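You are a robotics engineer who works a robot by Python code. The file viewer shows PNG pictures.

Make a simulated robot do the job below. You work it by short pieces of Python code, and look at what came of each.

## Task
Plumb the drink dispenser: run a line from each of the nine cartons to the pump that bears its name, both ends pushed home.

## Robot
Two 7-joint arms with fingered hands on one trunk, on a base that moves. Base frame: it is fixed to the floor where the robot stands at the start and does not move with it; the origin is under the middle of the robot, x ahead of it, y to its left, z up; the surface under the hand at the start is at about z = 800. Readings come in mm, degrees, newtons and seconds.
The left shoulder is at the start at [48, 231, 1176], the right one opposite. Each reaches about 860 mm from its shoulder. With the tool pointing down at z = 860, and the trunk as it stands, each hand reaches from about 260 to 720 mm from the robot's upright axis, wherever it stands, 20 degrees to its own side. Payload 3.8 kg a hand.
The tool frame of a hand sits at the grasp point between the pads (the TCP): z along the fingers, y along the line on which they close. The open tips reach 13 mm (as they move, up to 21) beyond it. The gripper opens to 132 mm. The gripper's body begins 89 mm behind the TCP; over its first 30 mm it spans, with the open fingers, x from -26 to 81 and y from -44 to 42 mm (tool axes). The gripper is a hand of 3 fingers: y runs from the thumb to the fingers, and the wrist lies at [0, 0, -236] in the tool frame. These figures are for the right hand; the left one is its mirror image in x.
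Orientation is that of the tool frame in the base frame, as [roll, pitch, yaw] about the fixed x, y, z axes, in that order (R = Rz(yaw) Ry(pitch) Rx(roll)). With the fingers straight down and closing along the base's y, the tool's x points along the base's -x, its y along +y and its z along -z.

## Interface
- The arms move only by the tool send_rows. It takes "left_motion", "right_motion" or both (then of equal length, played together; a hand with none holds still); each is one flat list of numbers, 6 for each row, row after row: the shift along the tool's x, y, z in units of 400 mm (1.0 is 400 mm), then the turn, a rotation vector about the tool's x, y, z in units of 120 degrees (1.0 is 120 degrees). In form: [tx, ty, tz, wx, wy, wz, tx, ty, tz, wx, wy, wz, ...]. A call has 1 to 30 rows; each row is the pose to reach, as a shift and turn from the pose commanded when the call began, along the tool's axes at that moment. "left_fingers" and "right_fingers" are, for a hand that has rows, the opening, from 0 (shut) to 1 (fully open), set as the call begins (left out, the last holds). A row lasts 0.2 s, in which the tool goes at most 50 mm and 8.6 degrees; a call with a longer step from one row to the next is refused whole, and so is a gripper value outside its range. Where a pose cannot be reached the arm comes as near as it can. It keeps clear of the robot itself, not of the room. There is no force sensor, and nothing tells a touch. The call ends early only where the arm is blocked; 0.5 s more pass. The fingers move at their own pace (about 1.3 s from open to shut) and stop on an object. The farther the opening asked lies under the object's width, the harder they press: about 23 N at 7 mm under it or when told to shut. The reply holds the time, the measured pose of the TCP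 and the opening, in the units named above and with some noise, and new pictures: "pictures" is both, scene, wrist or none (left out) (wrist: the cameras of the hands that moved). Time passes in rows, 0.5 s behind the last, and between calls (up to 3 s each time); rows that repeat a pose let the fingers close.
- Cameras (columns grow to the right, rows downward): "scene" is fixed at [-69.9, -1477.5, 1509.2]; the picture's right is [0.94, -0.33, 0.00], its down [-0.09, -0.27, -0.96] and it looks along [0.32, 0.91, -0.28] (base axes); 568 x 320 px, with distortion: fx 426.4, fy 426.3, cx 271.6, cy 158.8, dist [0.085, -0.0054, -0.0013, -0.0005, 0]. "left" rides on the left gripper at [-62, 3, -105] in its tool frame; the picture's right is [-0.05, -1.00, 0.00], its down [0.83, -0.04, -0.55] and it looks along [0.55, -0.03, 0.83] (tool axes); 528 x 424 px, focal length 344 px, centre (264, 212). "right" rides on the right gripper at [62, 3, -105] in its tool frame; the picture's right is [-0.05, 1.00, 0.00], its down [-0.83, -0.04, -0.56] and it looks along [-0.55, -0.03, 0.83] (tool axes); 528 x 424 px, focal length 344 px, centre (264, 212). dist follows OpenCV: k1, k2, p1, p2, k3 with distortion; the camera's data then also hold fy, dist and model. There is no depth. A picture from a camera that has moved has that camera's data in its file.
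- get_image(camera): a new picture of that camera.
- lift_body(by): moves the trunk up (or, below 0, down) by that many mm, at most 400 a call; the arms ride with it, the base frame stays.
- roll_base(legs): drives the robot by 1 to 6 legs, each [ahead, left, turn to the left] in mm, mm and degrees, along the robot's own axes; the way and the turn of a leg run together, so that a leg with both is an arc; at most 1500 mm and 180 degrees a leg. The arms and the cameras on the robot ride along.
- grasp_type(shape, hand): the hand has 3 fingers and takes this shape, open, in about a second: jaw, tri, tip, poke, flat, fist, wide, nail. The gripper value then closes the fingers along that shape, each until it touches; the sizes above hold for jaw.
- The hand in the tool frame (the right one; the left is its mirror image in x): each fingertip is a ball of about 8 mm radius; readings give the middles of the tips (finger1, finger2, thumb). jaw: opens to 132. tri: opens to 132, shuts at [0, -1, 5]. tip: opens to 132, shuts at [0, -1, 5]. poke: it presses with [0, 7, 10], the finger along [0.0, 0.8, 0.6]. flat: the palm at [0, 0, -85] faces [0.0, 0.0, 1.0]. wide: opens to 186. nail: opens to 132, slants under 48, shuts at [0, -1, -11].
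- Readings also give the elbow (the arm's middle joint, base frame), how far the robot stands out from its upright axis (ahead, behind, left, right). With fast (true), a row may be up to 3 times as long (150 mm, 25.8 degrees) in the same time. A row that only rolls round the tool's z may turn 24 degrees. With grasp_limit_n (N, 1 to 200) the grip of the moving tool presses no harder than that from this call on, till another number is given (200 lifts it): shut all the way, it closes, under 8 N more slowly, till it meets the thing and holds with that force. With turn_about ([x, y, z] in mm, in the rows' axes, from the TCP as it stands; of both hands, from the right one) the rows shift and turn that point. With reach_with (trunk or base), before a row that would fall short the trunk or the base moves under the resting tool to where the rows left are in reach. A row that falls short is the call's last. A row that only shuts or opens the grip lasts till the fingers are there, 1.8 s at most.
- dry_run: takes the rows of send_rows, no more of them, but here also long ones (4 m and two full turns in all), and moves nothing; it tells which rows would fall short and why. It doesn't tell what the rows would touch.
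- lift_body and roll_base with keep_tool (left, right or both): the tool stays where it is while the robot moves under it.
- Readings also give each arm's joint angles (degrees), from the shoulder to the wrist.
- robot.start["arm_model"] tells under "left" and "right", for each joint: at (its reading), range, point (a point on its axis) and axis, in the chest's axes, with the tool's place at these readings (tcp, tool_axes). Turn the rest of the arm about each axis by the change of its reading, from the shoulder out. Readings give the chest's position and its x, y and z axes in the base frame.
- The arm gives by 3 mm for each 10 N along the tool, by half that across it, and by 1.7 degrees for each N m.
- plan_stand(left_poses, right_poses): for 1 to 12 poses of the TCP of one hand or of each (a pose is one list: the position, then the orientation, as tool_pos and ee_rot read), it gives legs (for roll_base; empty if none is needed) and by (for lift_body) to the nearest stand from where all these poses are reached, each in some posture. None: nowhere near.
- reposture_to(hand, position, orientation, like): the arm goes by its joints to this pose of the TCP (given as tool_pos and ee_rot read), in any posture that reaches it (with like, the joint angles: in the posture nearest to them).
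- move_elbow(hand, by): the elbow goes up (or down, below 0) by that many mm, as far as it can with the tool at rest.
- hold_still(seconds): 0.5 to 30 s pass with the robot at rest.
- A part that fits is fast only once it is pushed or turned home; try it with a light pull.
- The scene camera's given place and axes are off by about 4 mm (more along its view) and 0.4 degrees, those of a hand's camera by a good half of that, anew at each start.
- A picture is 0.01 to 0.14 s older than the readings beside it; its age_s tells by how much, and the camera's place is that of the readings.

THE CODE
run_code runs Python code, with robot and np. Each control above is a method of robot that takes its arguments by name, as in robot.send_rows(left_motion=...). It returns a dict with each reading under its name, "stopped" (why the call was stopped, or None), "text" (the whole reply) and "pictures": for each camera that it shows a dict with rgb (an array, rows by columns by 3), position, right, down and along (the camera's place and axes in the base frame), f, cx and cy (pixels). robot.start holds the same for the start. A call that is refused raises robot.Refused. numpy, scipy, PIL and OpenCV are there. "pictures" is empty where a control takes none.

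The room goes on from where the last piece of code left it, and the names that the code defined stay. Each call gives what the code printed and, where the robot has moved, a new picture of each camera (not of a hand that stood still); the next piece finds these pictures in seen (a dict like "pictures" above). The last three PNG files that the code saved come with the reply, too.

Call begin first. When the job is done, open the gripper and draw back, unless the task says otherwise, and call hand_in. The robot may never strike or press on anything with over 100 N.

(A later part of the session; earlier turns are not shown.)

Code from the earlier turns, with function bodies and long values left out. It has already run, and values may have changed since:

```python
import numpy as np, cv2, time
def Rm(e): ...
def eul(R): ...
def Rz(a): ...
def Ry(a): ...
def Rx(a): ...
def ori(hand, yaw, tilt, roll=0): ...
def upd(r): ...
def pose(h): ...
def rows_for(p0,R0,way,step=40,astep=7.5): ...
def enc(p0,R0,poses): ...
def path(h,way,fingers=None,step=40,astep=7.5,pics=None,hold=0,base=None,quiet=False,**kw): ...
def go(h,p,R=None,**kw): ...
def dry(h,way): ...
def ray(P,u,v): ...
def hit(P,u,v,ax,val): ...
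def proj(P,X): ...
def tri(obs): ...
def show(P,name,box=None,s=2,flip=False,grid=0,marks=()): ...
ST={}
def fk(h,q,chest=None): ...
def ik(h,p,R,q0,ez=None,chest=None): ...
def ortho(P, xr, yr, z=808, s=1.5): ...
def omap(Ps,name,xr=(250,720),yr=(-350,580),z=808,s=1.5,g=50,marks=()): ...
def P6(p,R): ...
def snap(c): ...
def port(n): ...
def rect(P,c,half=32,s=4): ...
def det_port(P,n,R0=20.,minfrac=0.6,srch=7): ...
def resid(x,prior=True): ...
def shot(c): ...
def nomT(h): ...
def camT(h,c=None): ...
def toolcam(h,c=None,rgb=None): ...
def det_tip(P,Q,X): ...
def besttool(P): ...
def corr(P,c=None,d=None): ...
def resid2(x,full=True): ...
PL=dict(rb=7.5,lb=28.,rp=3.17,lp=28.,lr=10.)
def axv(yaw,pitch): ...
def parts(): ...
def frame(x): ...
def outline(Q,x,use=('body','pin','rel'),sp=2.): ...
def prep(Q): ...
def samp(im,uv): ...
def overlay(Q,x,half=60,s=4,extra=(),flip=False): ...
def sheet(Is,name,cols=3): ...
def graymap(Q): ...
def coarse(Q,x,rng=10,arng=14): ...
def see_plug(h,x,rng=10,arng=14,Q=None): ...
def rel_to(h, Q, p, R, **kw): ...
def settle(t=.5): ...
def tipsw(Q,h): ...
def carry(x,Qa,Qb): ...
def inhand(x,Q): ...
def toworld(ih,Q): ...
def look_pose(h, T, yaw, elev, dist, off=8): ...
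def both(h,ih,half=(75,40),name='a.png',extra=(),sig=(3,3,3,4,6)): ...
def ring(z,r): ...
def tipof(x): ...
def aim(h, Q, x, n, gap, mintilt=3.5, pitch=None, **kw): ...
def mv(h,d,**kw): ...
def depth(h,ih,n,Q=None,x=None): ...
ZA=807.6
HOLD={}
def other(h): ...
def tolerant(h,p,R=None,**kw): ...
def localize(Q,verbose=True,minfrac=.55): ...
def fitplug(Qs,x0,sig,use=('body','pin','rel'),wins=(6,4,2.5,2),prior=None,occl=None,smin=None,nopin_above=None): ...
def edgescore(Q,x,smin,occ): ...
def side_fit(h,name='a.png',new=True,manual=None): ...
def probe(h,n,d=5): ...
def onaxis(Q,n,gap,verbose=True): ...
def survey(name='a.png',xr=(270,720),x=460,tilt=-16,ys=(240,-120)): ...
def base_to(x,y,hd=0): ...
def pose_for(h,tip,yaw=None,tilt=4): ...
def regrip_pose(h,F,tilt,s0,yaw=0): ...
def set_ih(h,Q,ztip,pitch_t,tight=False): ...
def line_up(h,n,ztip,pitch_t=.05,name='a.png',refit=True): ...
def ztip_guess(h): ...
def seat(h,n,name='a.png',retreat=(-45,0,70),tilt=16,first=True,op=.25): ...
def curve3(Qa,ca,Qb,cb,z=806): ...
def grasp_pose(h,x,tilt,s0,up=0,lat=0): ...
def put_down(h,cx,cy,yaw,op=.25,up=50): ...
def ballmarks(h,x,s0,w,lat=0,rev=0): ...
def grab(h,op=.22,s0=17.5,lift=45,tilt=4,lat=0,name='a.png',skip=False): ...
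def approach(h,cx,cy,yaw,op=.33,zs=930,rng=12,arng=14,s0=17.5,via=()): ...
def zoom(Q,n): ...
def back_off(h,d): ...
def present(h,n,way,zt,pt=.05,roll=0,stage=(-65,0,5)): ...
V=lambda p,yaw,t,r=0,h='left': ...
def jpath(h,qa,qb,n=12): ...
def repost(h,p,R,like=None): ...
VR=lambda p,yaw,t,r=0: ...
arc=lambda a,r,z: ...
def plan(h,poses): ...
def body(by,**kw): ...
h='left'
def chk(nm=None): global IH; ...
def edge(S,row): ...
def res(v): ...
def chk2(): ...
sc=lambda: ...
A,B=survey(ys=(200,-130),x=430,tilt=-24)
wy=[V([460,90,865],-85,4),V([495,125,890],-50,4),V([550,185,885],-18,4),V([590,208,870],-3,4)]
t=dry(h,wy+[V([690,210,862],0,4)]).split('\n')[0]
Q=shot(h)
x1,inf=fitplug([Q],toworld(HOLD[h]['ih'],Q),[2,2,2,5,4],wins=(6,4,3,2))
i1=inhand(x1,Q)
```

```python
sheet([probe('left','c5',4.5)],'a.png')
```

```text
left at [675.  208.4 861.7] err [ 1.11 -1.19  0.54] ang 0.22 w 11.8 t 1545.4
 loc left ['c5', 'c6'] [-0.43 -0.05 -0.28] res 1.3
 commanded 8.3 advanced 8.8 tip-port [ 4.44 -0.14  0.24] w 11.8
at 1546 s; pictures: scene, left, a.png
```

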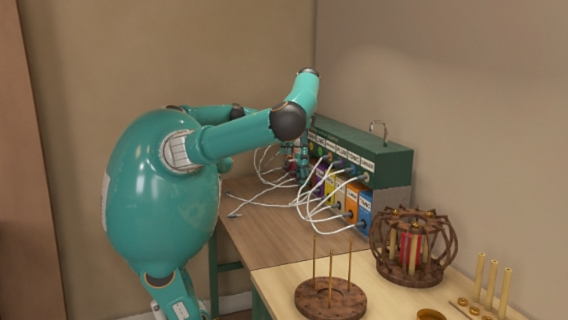

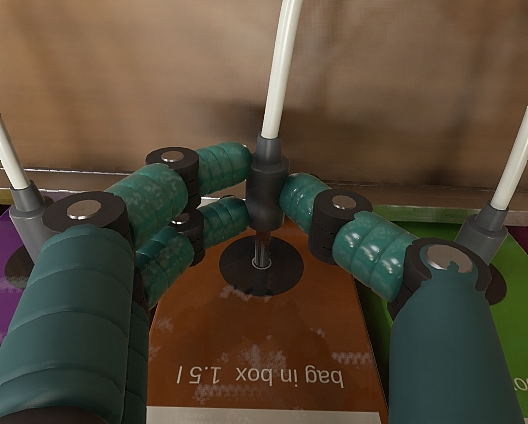

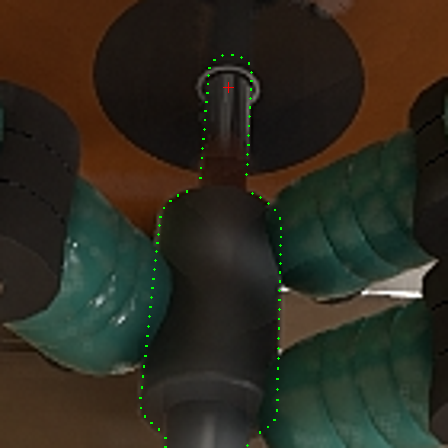

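```python
g=seat('left','c5',retreat=None,name='b.png')
```

```text
depth [15.48 -0.25  1.05]
 gap 13.50 dy 0.07 yaw -0.3 med 0.33 inl 93/102 tool [-28.38  -1.09   8.18]
 gap 13.46 dy 0.10 yaw -0.3 med 0.19 inl 79/87 tool [-36.95  -0.22   4.04]
 tips [[-11.5, 10.2, 5.2], [12.4, 14.2, 6.3], [-0.4, -13.3, 4.4]]
   gap 2.95 lag 5.3
   gap 0.81 lag 5.2
   gap 0.55 lag 6.3
 gap 0.15 dy -0.45 yaw 0.3 med 0.55 inl 66/86 tool [-22.4   -1.57   5.32]
c5 final gap 0.15
at 1562 s; pictures: scene, left, b.png
```

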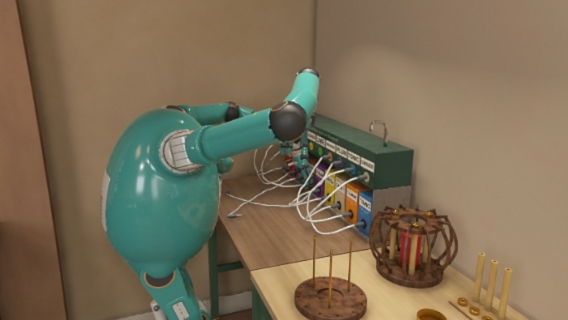

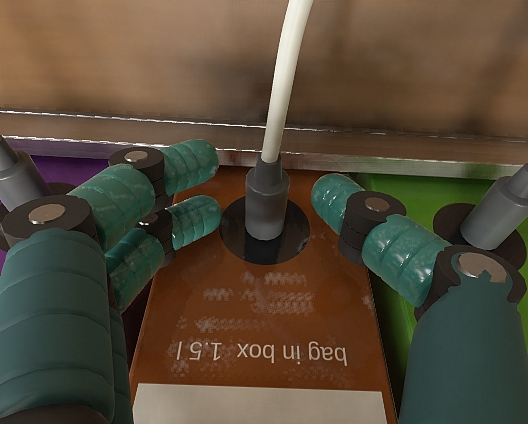

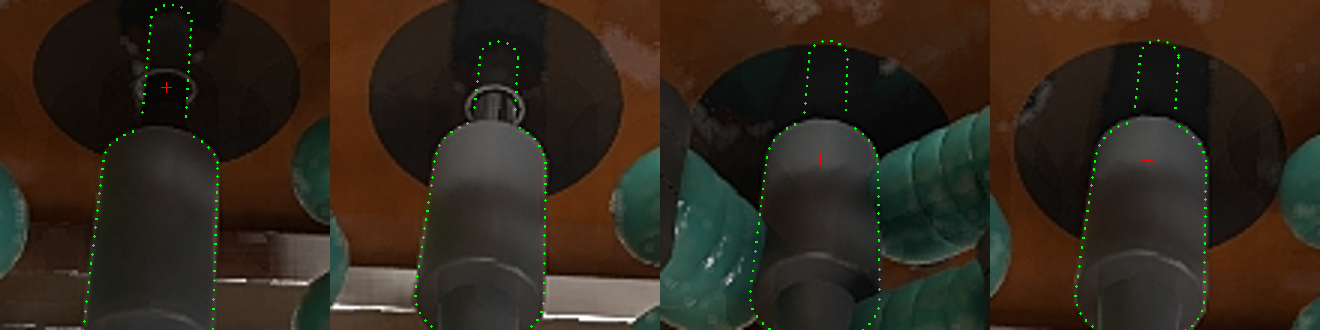

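```python
g=seat('left','c5',retreat=None,name='b.png',first=False)
back_off('left',(-40,-30,75))
path(h,[V([570,160,1030],0,4),V([480,180,1100],0,-10)],step=25,quiet=True)
A,B=survey(ys=(200,-130),x=430,tilt=-24);print(ST['left_joint angles'])
```

```text
gap 0.22 dy -0.24 yaw 0.2 med 0.33 inl 79/86 tool [-21.82  -1.26   4.65]
 gap 0.57 dy -0.61 yaw 0.3 med 0.38 inl 79/86 tool [-24.32  -0.9    4.67]
 tips [[-11.9, 10.1, 4.8], [11.7, 14.8, 6.0], [-0.2, -11.5, 3.1]]
   gap -0.71 lag 3.0
   gap -0.14 lag 5.1
   gap -0.19 lag 6.2
   gap -0.19 lag 7.1
 gap 0.59 dy -0.39 yaw 0.3 med 0.30 inl 82/86 tool [-22.65   0.18   3.44]
c5 final gap 0.59
elbow [306.9, 400.5, 1296.8]
[105.0, 77.1, -81.2, 102.6, 126.8, -107.1, -39.4]
at 1584 s; pictures: scene, right, left, b.png, a.png
```

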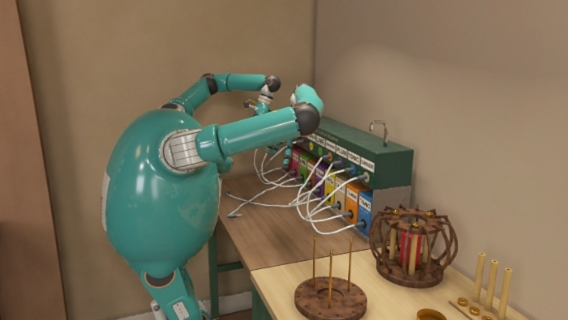

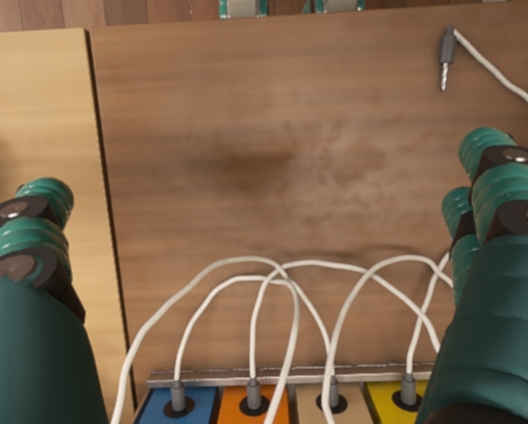

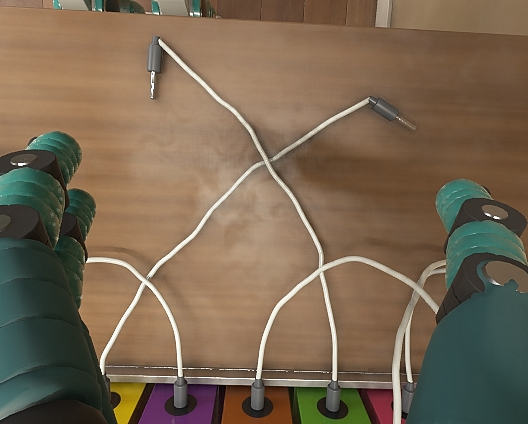

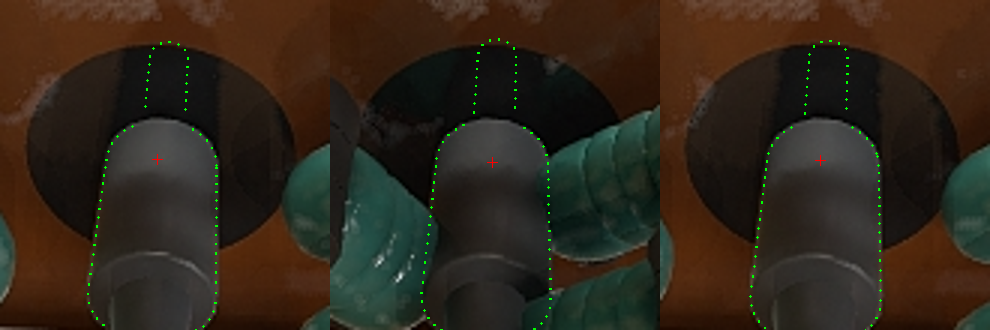

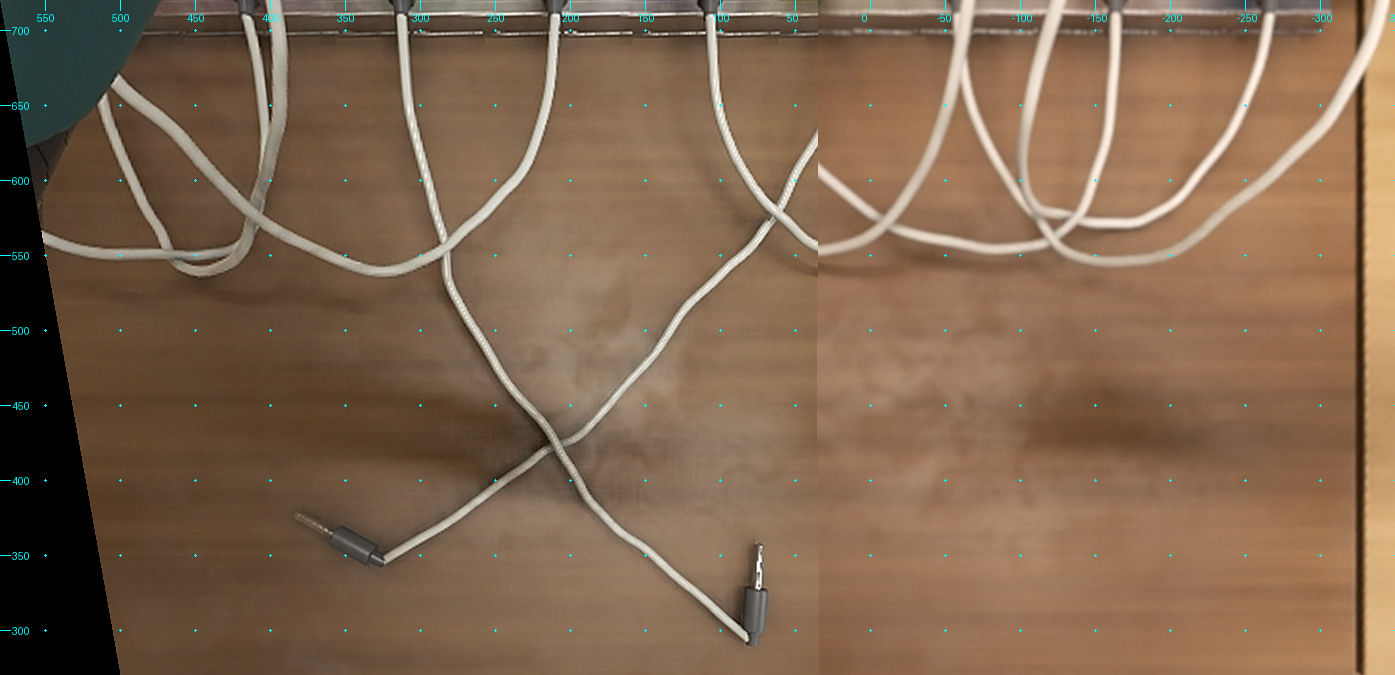

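```python
go('right',[420,-330,1150],ori('right',0,-10),quiet=True)
J=np.array([291,78.])
wn=[V([400,130,980],10,0),V(arc(23,62,880),15,0),V(arc(23,62,816),15,0)]+[V(arc(a,60,816),a*.7,0) for a in range(10,-46,-11)]
print(dry(h,wn).split('\n')[0])
x=np.r_[np.r_[J,ZA]+38*axv(-62,0),-62,0];p,R=grasp_pose(h,x,4,17.5,up=45)
print(p,dry(h,wn+[V(arc(-45,60,870),-40,0),(p,R),(p-[0,0,45],R)]).split('\n')[0])
```

```text
every row is in reach
[300.03  59.95 858.83] left hand would fall short: row 11 (row 11: joint 4 at its end (1 is at the shoulder); short by 21.0 mm and 10.0 degrees; another posture of the arm reaches the last pose; with reach_with the robot looks for a place from which the rows are in reach)
at 1586 s; pictures: scene, right
```

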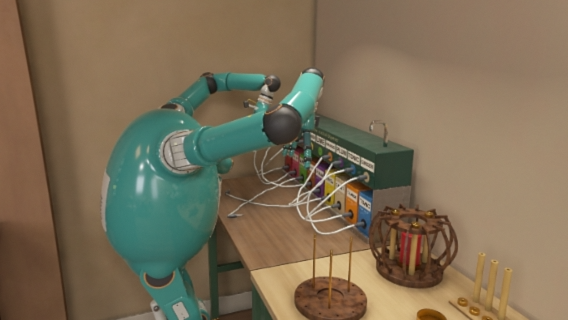

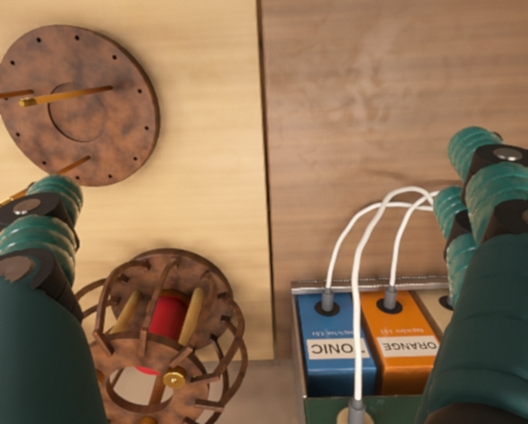

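```python
base_to(-5,-68)
t=dry(h,wn+[V(arc(-45,60,870),-40,0),(p,R),(p-[0,0,45],R)]).split('\n')[0];print(t);assert t.startswith('every')
path(h,wn[:2],step=30,quiet=True,fingers=0);go(h,arc(23,62,835),step=12,quiet=True);settle();Q=shot(h);omap([Q],'b.png',xr=(260,420),yr=(0,180),z=806,s=4,g=20,marks=[ST['left_tool_pos']]);print(ST['left_joint angles'])
```

```text
base [-0.4, -73.5, -0.1] None [508.0, 280.0, 546.0, 555.0]
every row is in reach
[87.0, 61.3, -95.6, 123.1, 78.1, -66.4, 7.4]
at 1593 s; pictures: scene, right, left, b.png
```

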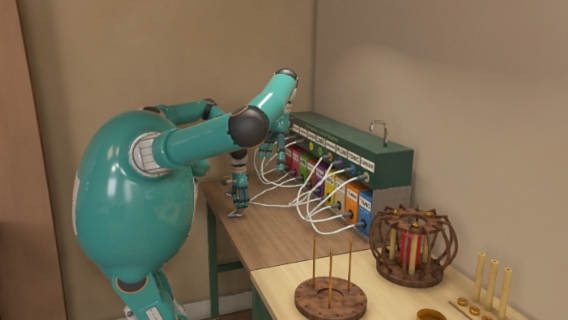

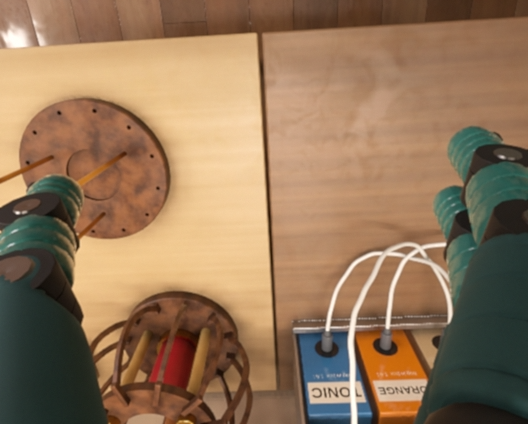

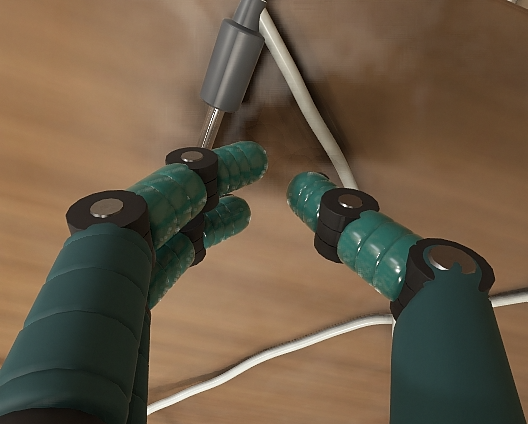

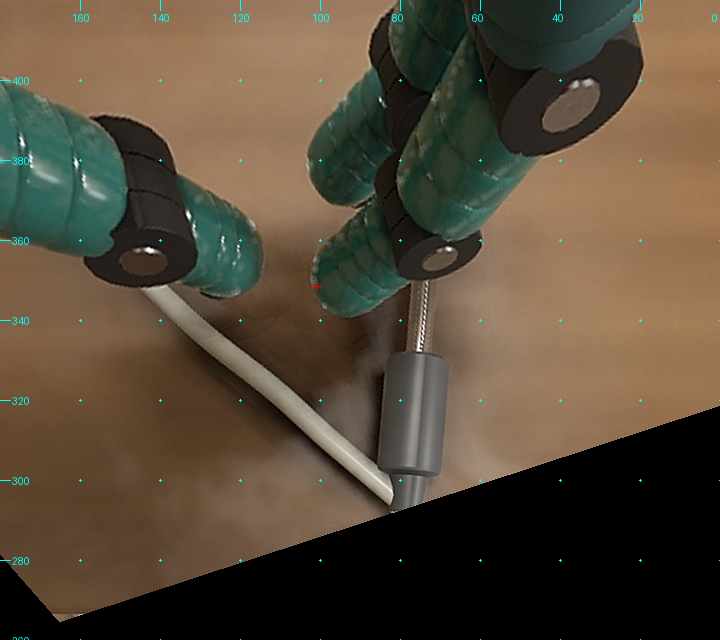

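```python
print(ST['left_width'],ST['left_fingertips'])
go(h,arc(23,62,817),step=6,quiet=True)
path(h,[V(arc(a,60,816.5),a*.7,0) for a in range(10,-46,-11)],step=6,quiet=True);settle()
mv(h,[4,5,0],step=5,quiet=True);mv(h,[0,0,30],step=10,quiet=True)
go(h,[325,60,885],ori(h,-50,-5),fingers=.6,step=20,quiet=True);settle()
Q=shot(h);omap([Q],'b.png',xr=(250,400),yr=(-20,160),z=807,s=4,g=20);print(ST['left_joint angles'])
```

```text
9.8 [[-13.0, 7.9, 6.0], [11.9, 13.6, 5.9], [0.6, -17.7, 5.1]]
[97.3, 54.1, -96.2, 124.6, 89.0, -71.7, -50.5]
at 1601 s; pictures: scene, left, b.png
```

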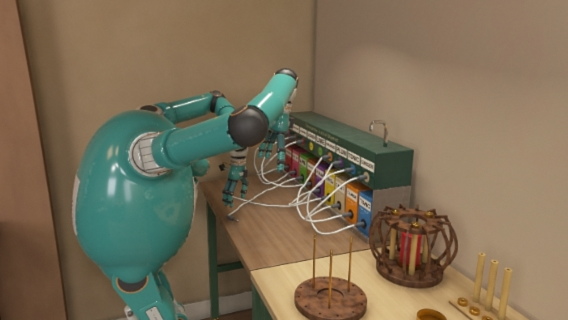

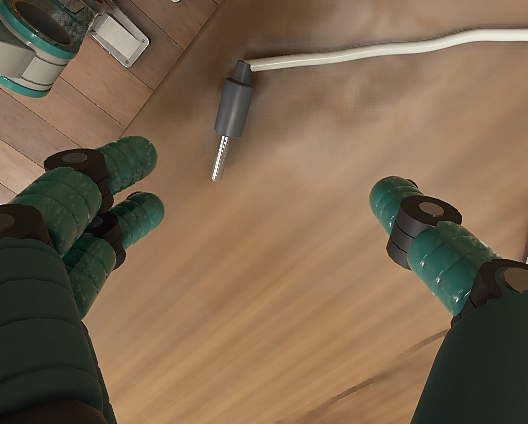

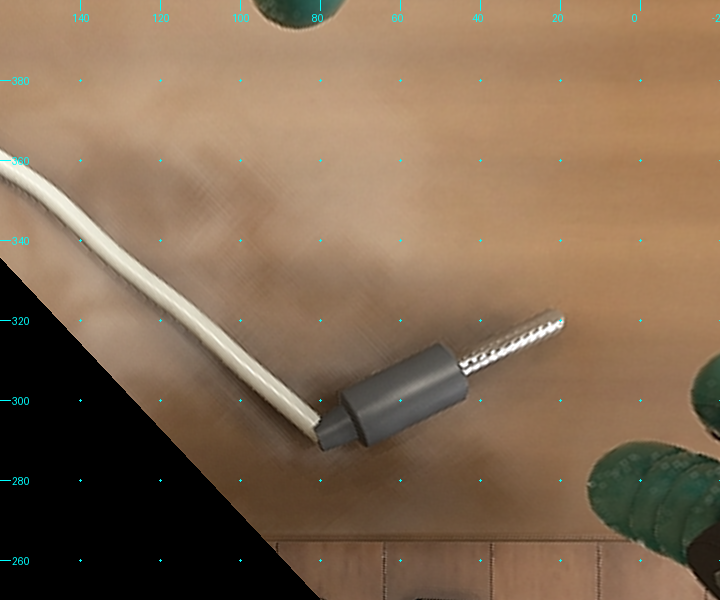

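```python
Q1,x=approach('left',301,58,-63,op=.3,zs=870)
ih=grab('left',op=.22,s0=17,lift=40)
path(h,[V([335,45,880],-63,4)],step=12,quiet=True)
base_to(80,-68);print(ST['left_width'],ST['left_tool_pos'],ST['left_joint angles'])
```

```text
plug [308.74  46.78 807.41 -63.43   0.03] sc 1.00 med 0.24 inl 80/83
 elbow [296.8, 346.0, 1218.8]
 close [307.97  46.24 807.45 -63.39   0.08] med 0.34 inl 82/95
left at [299.5  61.8 814.4] err [-0.96 -1.59  1.43] ang 0.35 w 28.5 t 1605.6
left at [300.6  61.5 814. ] err [ 0.14 -1.89  1.03] ang 0.49 w 12.5 t 1607.1
 closed [15.92 -1.24  7.32] [ 1.   -0.06  0.07] tips [[-11.8, 14.2, 5.4], [12.0, 12.1, 5.1], [-0.3, -12.3, 4.0]]
 lifted [16.76 -1.21  8.11] [ 0.99 -0.08  0.07] med 0.32 inl 78 w 11.9
 tip z table 9.4 lifted 10.0
base [78.7, -64.7, -0.1] None [437.0, 280.0, 477.0, 555.0]
11.9 [415.7, 49.6, 878.8] [96.0, 56.8, -96.9, 127.3, 81.7, -63.9, -61.4]
at 1613 s; pictures: scene, right, left, a.png
```

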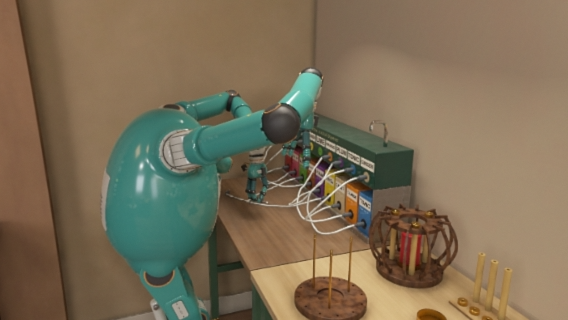

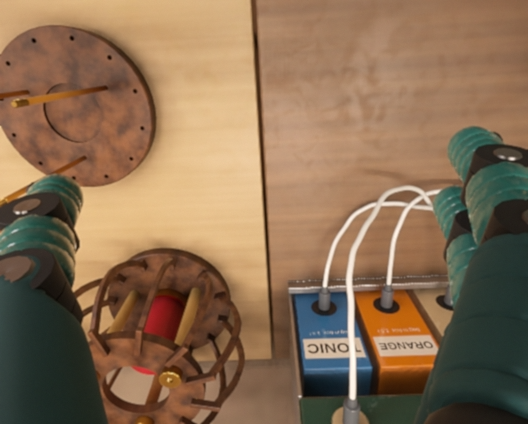

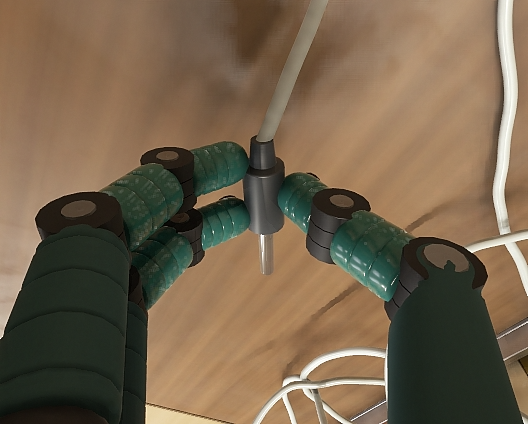

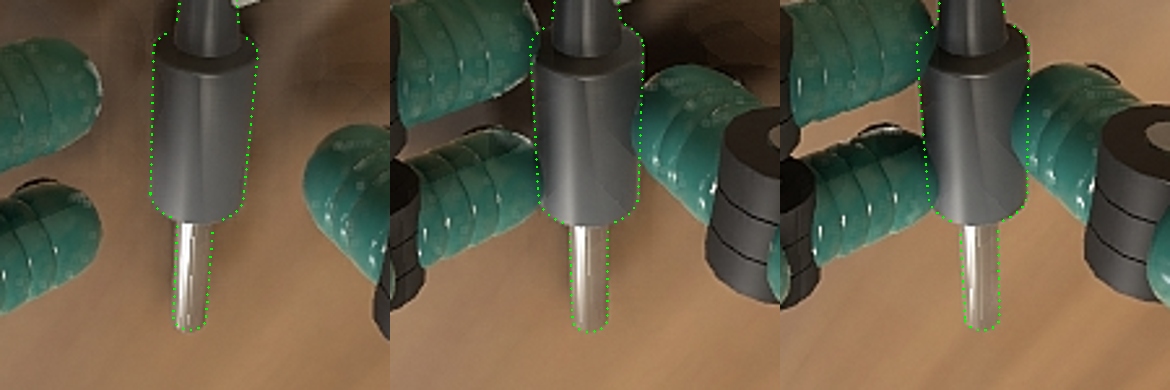

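```python
wy=[V([460,70,970],-45,4),V([530,100,1045],-15,4)]
t=dry(h,wy+[V([610,117,1045],0,4),V([690,117,1040],0,4)]).split('\n')[0];print(t);assert t.startswith('every')
for k in wy:
    path(h,[k],step=18,astep=6,quiet=True);print(ST['left_width'],ST['left_joint angles'])
    assert ST['left_width']>8
Q=shot(h);x1,inf=fitplug([Q],toworld(HOLD[h]['ih'],Q),[1.5,2,1.5,5,4],wins=(6,4,3,2));i1=inhand(x1,Q);tp=i1[0]+PL['lp']*i1[1];print(i1,tp,inf['med']);HOLD[h]['ih']=i1
present('left','p4',[],float(np.clip(tp[2],7,10.8)),pt=float(i1[1][2]))
```

```text
every row is in reach
11.8 [103.6, 64.0, -89.8, 122.3, 97.0, -71.4, -56.9]
11.9 [110.8, 64.9, -88.7, 106.2, 106.3, -79.9, -42.4]
(array([17.22, -1.66,  8.58]), array([ 0.99, -0.09,  0.05])) [45.86 -4.37  9.95] 0.33061637505706964
every row is in reach
left at [ 604.7  115.2 1045. ] err [ 0.99 -2.16  1.73] ang 0.31 w 11.9 t 1617.4
 elbow [373.4, 324.2, 1300.1]
 loc left ['c5', 'c6', 'p4'] [-0.17  0.48  0.61] res 0.6
 mono tip [45.83 -4.31  9.37] [ 1.   -0.09  0.03] -> tip [46.38 -4.35  9.95] med 0.23
 mono tip [46.1  -4.21  9.92] [ 0.99 -0.09  0.04] -> tip [46.13 -4.21  9.95] med 0.51
 tip-port [-8.61  1.01  0.36] [0.19 1.01]
 loc left ['c2', 'c3', 'c5', 'c6', 'p4'] [-0.2  -0.49  0.61] res 0.8
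 tip-port [-4.14 -0.68  0.74] [0.18 1.03]
 w 11.9 [[-12.2, 14.1, 5.5], [12.6, 12.4, 5.2], [-0.3, -12.3, 4.0]]
at 1622 s; pictures: scene, left, a.png
```

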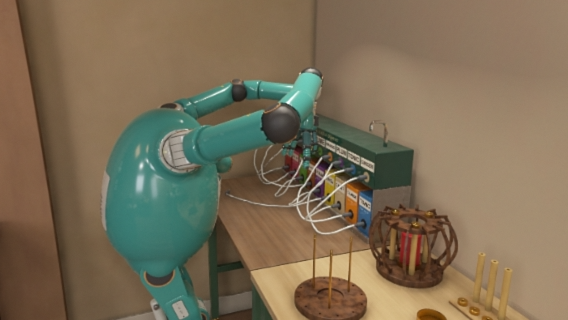

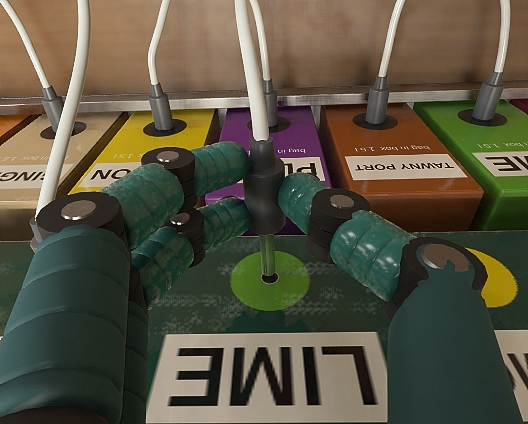

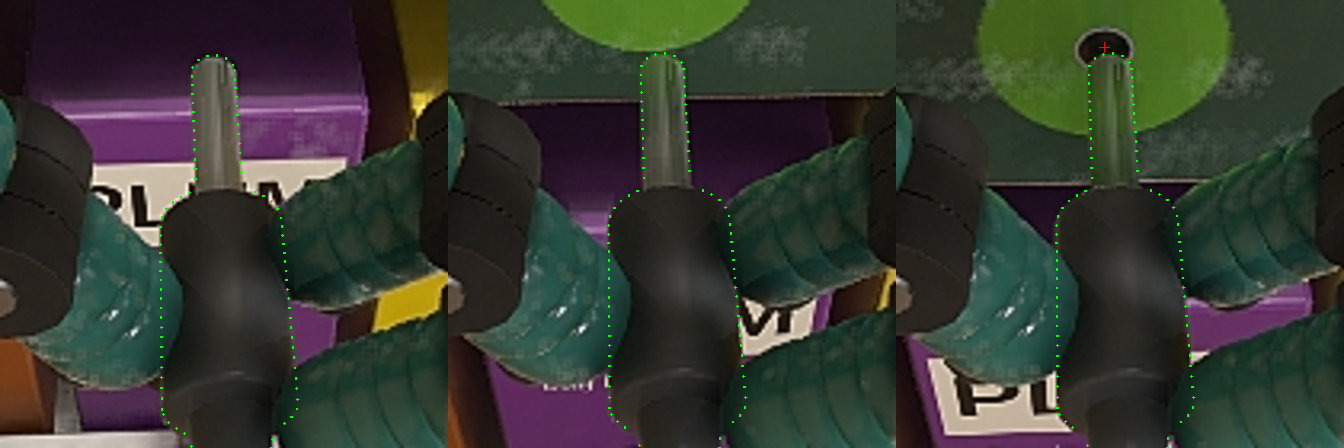

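```python
sheet([probe('left','p4',4.5)],'a.png')
```

```text
left at [ 673.9  117.5 1039.3] err [ 0.53 -0.66  2.15] ang 0.38 w 11.9 t 1624.1
 loc left ['c2', 'c3', 'c4', 'c5', 'c6', 'p4', 'p5'] [0.28 0.15 0.14] res 0.8
 commanded 8.6 advanced 9.4 tip-port [ 5.87  0.15 -0.07] w 11.3
at 1625 s; pictures: scene, left, a.png
```

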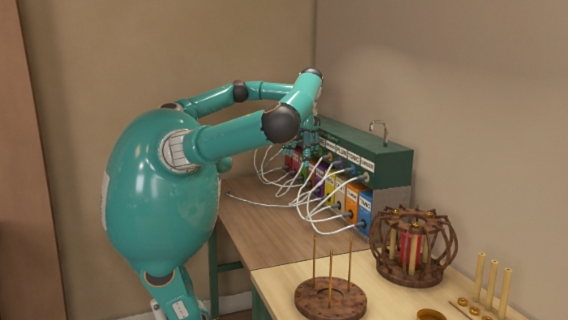

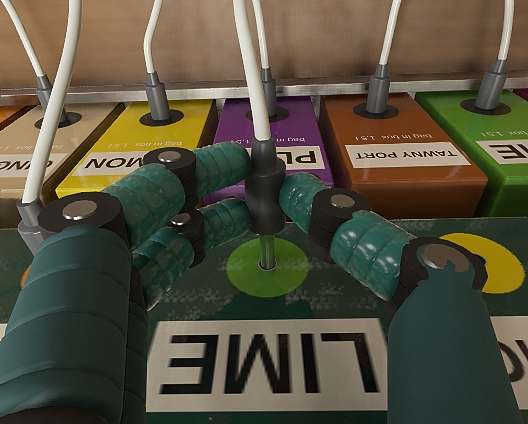

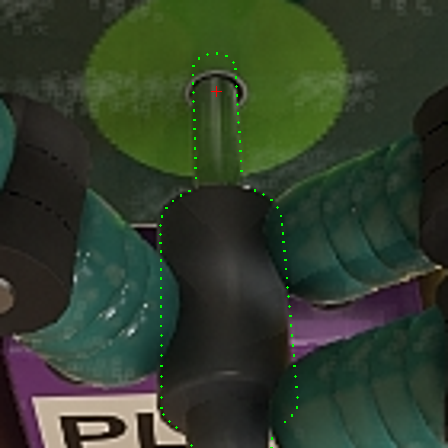

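```python
g=seat('left','p4',retreat=None,name='b.png')
```

```text
depth [16.49 -0.39  0.34]
 gap 12.75 dy 0.08 yaw -0.1 med 0.24 inl 89/104 tool [-26.86  -0.13   7.16]
 gap 13.39 dy -0.00 yaw -0.2 med 0.48 inl 66/84 tool [-35.96   0.25   3.94]
 tips [[-11.5, 8.8, 5.2], [12.5, 13.1, 4.2], [0.1, -15.6, 2.8]]
   gap 0.57 lag 4.2
   gap 0.33 lag 5.9
   gap 0.34 lag 7.2
 gap 1.21 dy -0.49 yaw 0.1 med 0.29 inl 63/85 tool [-24.33  -1.25   4.24]
p4 final gap 1.21
at 1641 s; pictures: scene, left, b.png
```

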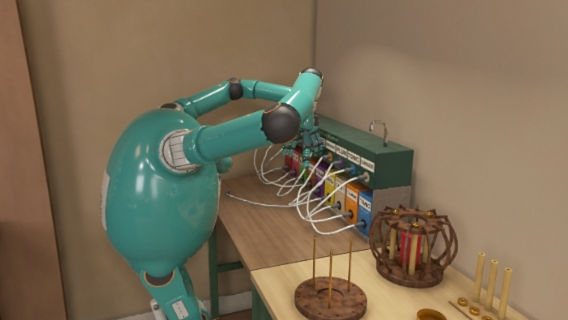

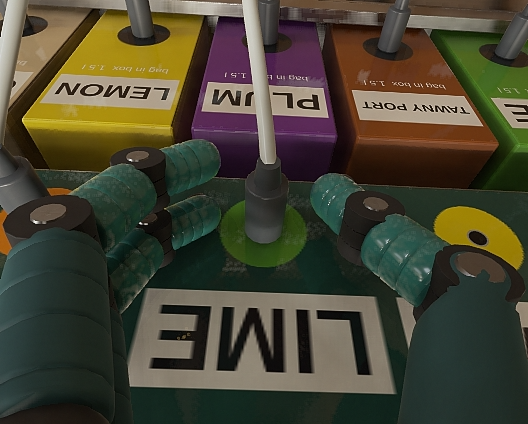

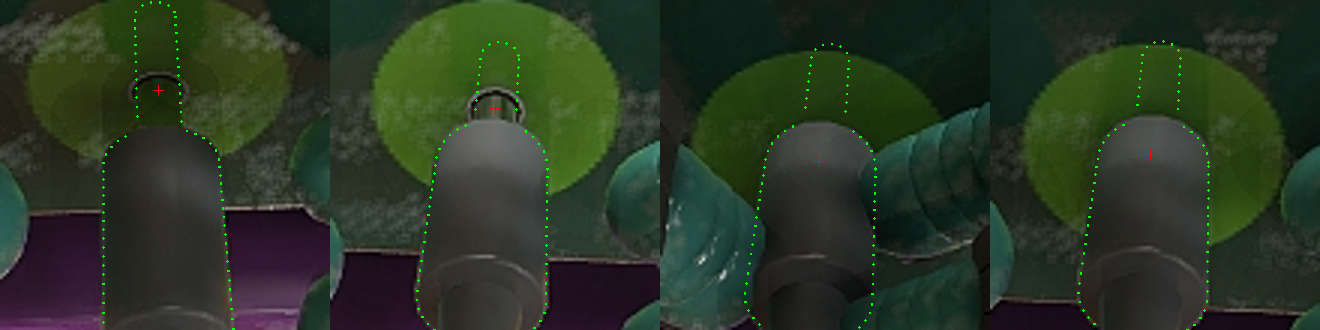

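```python
g=seat('left','p4',retreat=None,name='b.png',first=False)
back_off('left',(-50,0,80))
path(h,[V([540,170,1120],0,0)],step=30,quiet=True)
A,B=survey(ys=(230,-130),x=430,tilt=-24);print(ST['left_joint angles'])
```

```text
gap 1.00 dy -0.22 yaw -0.1 med 0.27 inl 63/84 tool [-23.87  -0.95   4.02]
 gap 1.30 dy -0.52 yaw -0.0 med 0.32 inl 61/85 tool [-24.39  -1.41   4.35]
 tips [[-12.1, 11.2, 4.3], [12.6, 13.7, 5.1], [0.0, -13.3, 2.9]]
   gap -0.00 lag 3.5
   gap 0.12 lag 5.3
   gap 0.03 lag 6.7
 gap 1.02 dy -0.58 yaw 0.2 med 0.42 inl 64/87 tool [-23.47  -0.37   4.97]
p4 final gap 1.02
elbow [287.6, 411.3, 1320.9]
[113.3, 80.1, -93.8, 101.7, 128.1, -104.2, -46.0]
at 1661 s; pictures: scene, right, left, b.png, a.png
```

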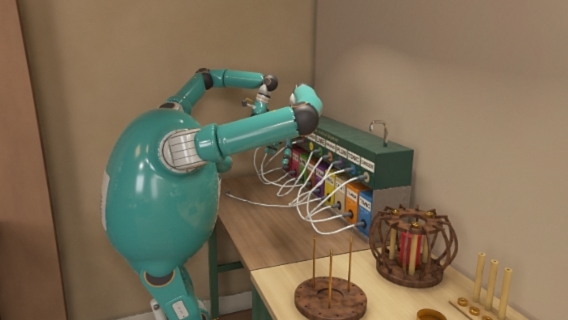

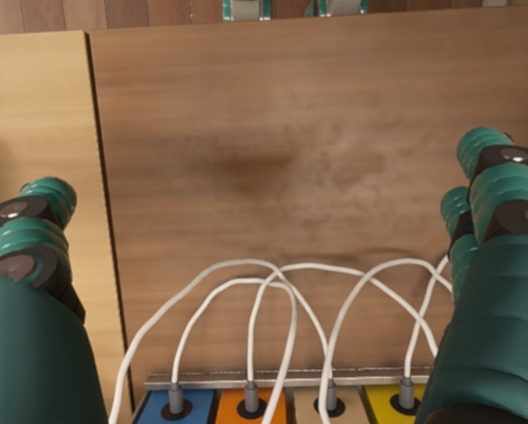

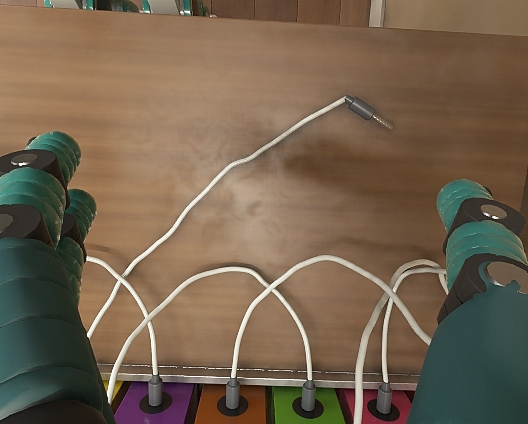

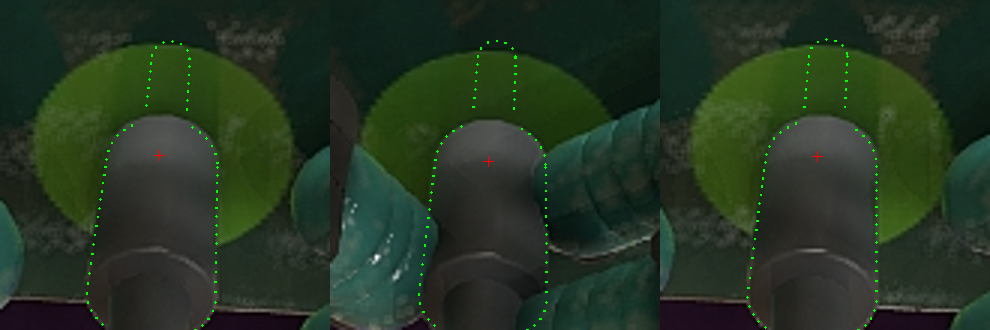

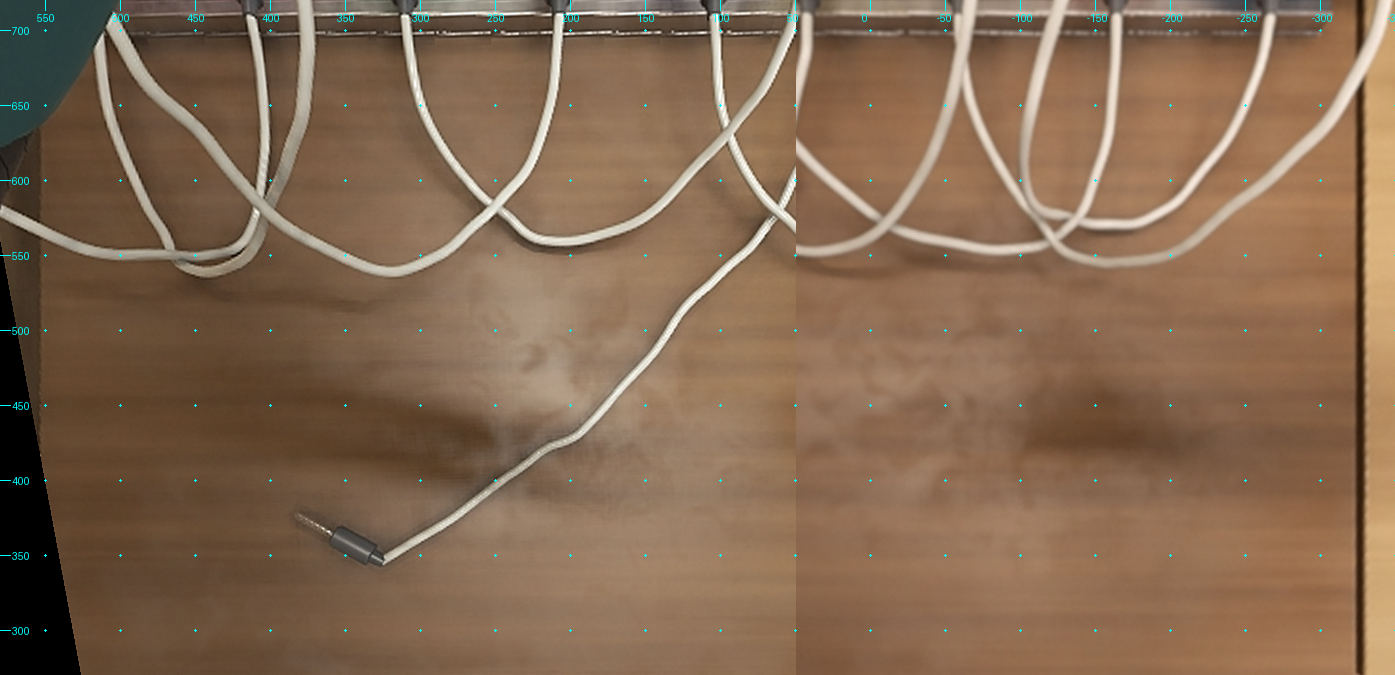

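```python
go('right',[420,-330,1150],ori('right',0,-10),quiet=True)
base_to(-5,-85)
Q1,x=approach('left',357,343,60,op=.3,zs=880,via=[V([400,290,980],30,0)])
print(ST['left_joint angles'],ST['stands out'])
assert ST['left_joint angles'][1]<104 and ST['left_joint angles'][0]>40
ih=grab('left',op=.22,s0=17,lift=40)
print(ST['left_joint angles'])
```

```text
base [-3.9, -87.1, 0.1] None [509.0, 280.0, 553.0, 558.0]
 plug [363.4  357.22 807.83  60.95  -0.03] sc 0.92 med 0.43 inl 69/78
 elbow [131.8, 450.1, 1260.9]
[88.9, 94.4, -108.4, 115.6, 86.2, -56.6, 9.3] [439.0, 280.0, 611.0, 558.0]
 close [363.67 356.85 808.1   60.74  -0.05] med 0.51 inl 61/93
left at [356.1 342.  814.6] err [-0.6  -1.54  2.25] ang 0.35 w 29.7 t 1672.2
left at [358.7 341.1 815. ] err [ 2.   -2.44  2.65] ang 0.58 w 14.2 t 1673.7
 closed [16.14 -1.54  8.33] [ 1.   -0.02  0.07] tips [[-11.6, 14.2, 5.6], [12.3, 14.3, 4.9], [0.1, -16.9, 4.3]]
 lifted [16.42 -1.1   8.29] [ 1.   -0.02  0.05] med 0.17 inl 87 w 15.1
 tip z table 10.4 lifted 9.9
[86.7, 94.0, -106.9, 114.8, 85.3, -56.0, 10.2]
at 1676 s; pictures: scene, right, left, a.png
```

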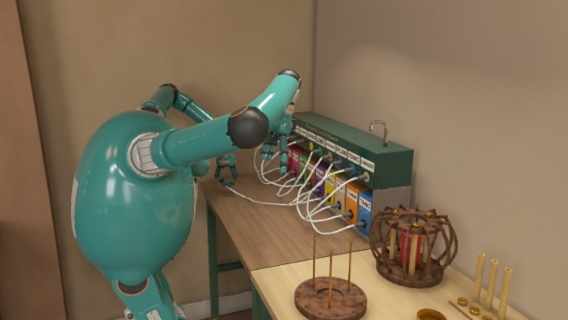

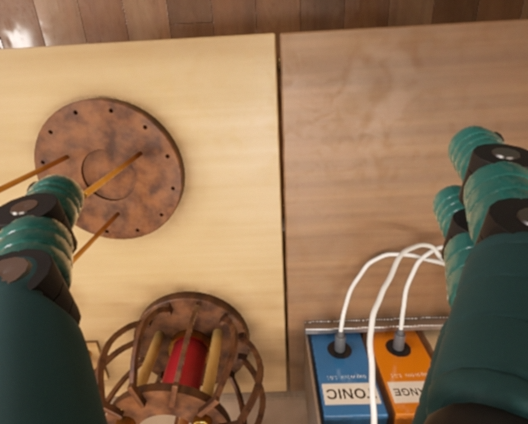

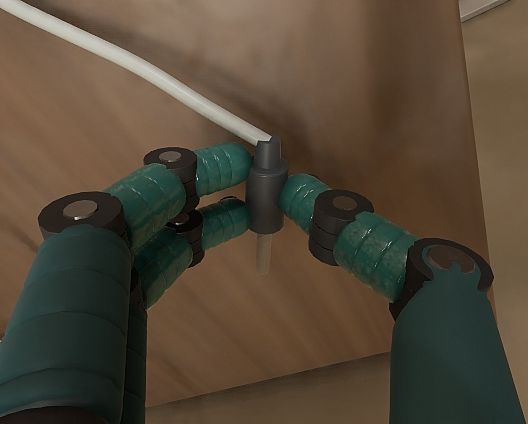

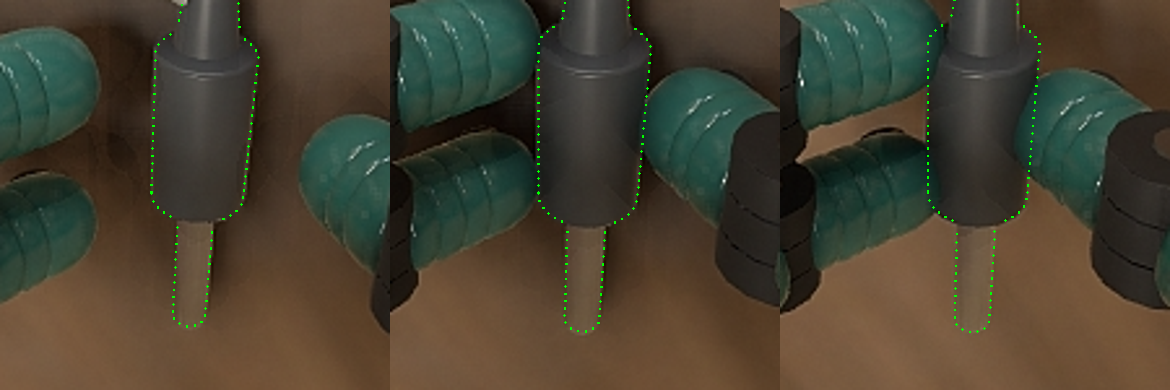

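```python
path(h,[V([365,305,900],60,4)],step=12,quiet=True)
base_to(80,-70);print(ST['left_width'],ST['left_tool_pos'],ST['left_joint angles'])
wy=[V([480,280,985],42,4),V([535,235,1055],15,4)]
t=dry(h,wy+[V([610,210,1045],0,4),V([690,210,1040],0,4)]).split('\n')[0];print(t);assert t.startswith('every')
for k in wy:
    path(h,[k],step=18,astep=6,quiet=True);print(ST['left_width'],ST['left_joint angles'],ST['left_elbow'])
    assert ST['left_width']>8
Q=shot(h);x1,inf=fitplug([Q],toworld(HOLD[h]['ih'],Q),[1.5,2,1.5,5,4],wins=(6,4,3,2));i1=inhand(x1,Q);tp=i1[0]+PL['lp']*i1[1];print(i1,tp,inf['med']);HOLD[h]['ih']=i1
present('left','p5',[],float(np.clip(tp[2],7,10.8)),pt=float(i1[1][2]))
```

```text
base [84.5, -66.7, -0.2] None [439.0, 280.0, 608.0, 558.0]
13.7 [447.0, 321.4, 899.6] [91.9, 93.8, -102.5, 119.2, 88.7, -63.9, 13.5]
every row is in reach
13.7 [100.1, 90.6, -94.3, 116.6, 98.2, -75.7, -3.6] [240.6, 449.5, 1287.8]
13.7 [106.9, 80.6, -90.2, 104.1, 105.2, -83.2, -30.9] [286.1, 414.8, 1304.3]
(array([16.62, -1.14,  8.43]), array([ 1.  , -0.02,  0.05])) [45.38 -1.83  9.76] 0.3461186441468352
every row is in reach
left at [ 606.9  207.5 1043.8] err [ 2.43 -1.33  0.68] ang 0.36 w 13.7 t 1684.6
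 elbow [339.5, 371.0, 1292.9]
 loc left ['c3', 'c6', 'c7', 'p5'] [0.02 0.2  1.11] res 0.6
 mono tip [45.2  -1.56  9.75] [ 1.   -0.02  0.05] -> tip [45.22 -1.56  9.76] med 0.28
 mono tip [45.22 -1.8   9.75] [ 1.   -0.03  0.05] -> tip [45.23 -1.8   9.76] med 0.45
 tip-port [-9.08 -0.47  0.26] [0.46 0.8 ]
 loc left ['c3', 'c4', 'c5', 'c6', 'c7', 'p5'] [0.29 0.73 0.77] res 0.4
 tip-port [-4.37  0.02  0.34] [0.46 0.81]
 w 13.7 [[-12.4, 12.7, 3.7], [12.5, 11.5, 4.3], [-0.4, -13.0, 2.6]]
at 1689 s; pictures: scene, right, left, a.png
```

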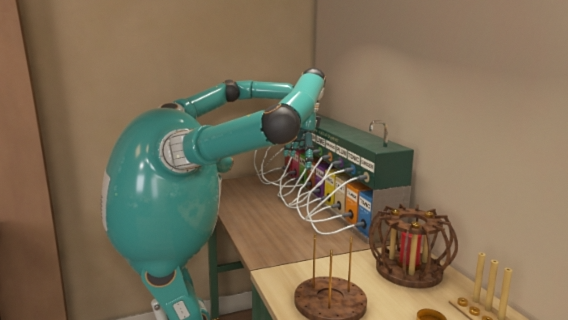

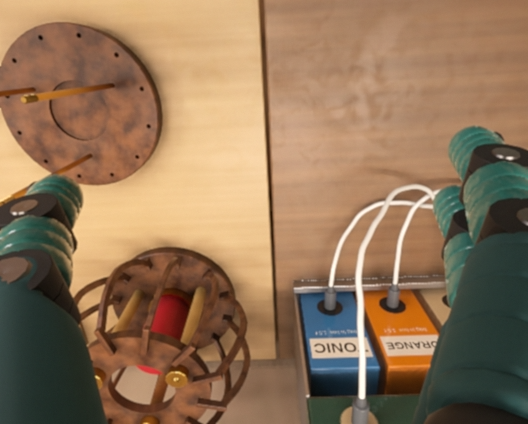

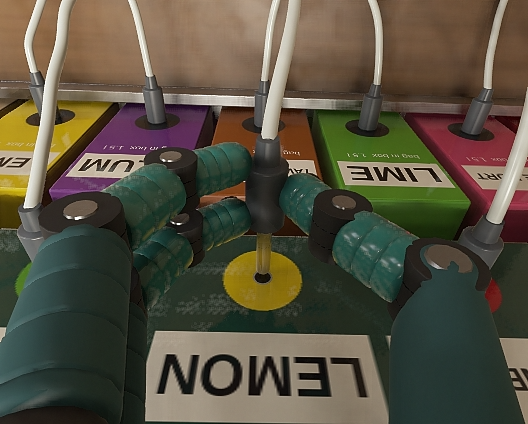

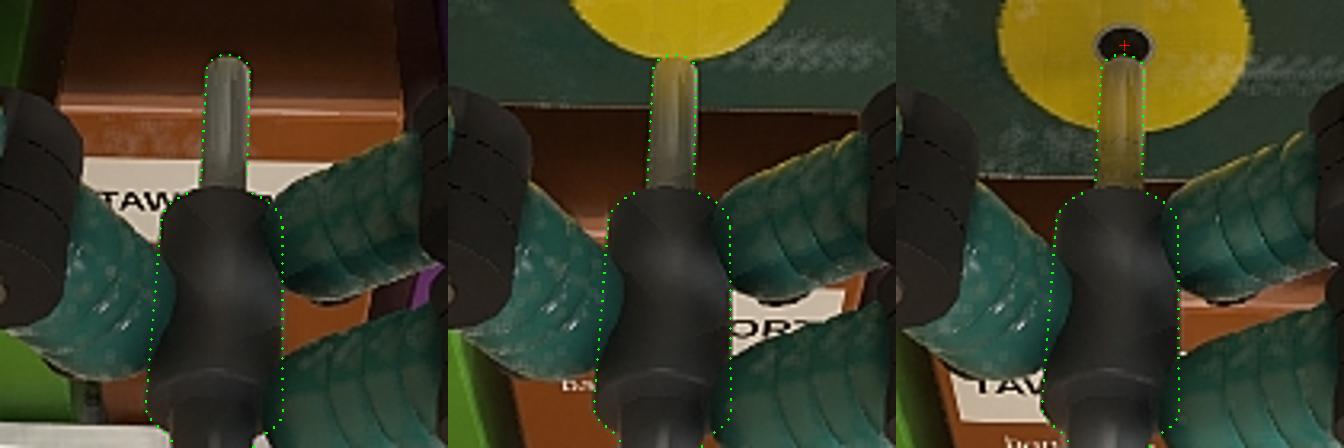

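```python
sheet([probe('left','p5',4.5)],'a.png')
```

```text
left at [ 674.1  209.8 1038.1] err [0.63 0.42 0.74] ang 0.40 w 13.7 t 1690.9
 loc left ['c3', 'c4', 'c5', 'c6', 'c7', 'p5'] [-0.09 -0.6   0.99] res 0.8
 commanded 8.9 advanced 8.3 tip-port [4.26 0.21 0.03] w 13.7
at 1691 s; pictures: scene, left, a.png
```

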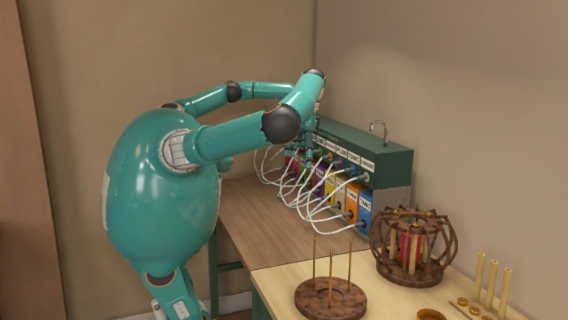

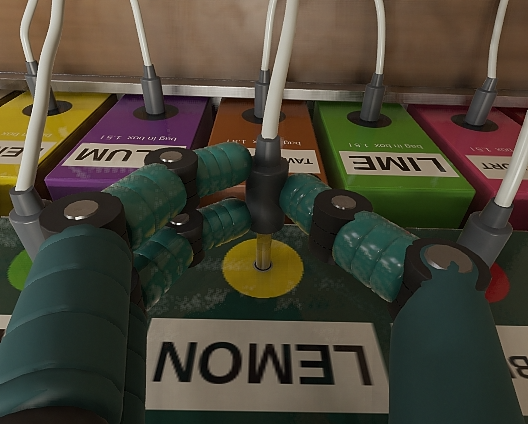

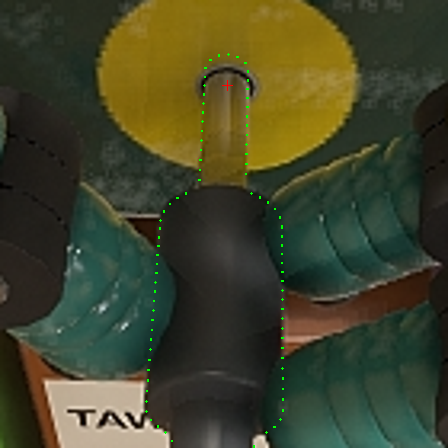

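```python
g=seat('left','p5',retreat=None,name='b.png')
```

```text
depth [16.74 -0.   -0.1 ]
 gap 12.52 dy -0.12 yaw -0.2 med 0.21 inl 95/103 tool [-25.72  -0.98   6.45]
 gap 13.12 dy -0.05 yaw 0.0 med 0.38 inl 72/86 tool [-36.45  -0.26   4.17]
 tips [[-12.3, 9.8, 5.6], [12.4, 13.4, 5.5], [0.0, -13.0, 3.3]]
   gap 0.93 lag 4.5
   gap 0.87 lag 6.1
   gap 0.80 lag 7.6
 gap 1.39 dy -0.65 yaw 0.6 med 0.50 inl 61/87 tool [-23.44  -1.56   5.08]
p5 final gap 1.39
at 1709 s; pictures: scene, left, b.png
```

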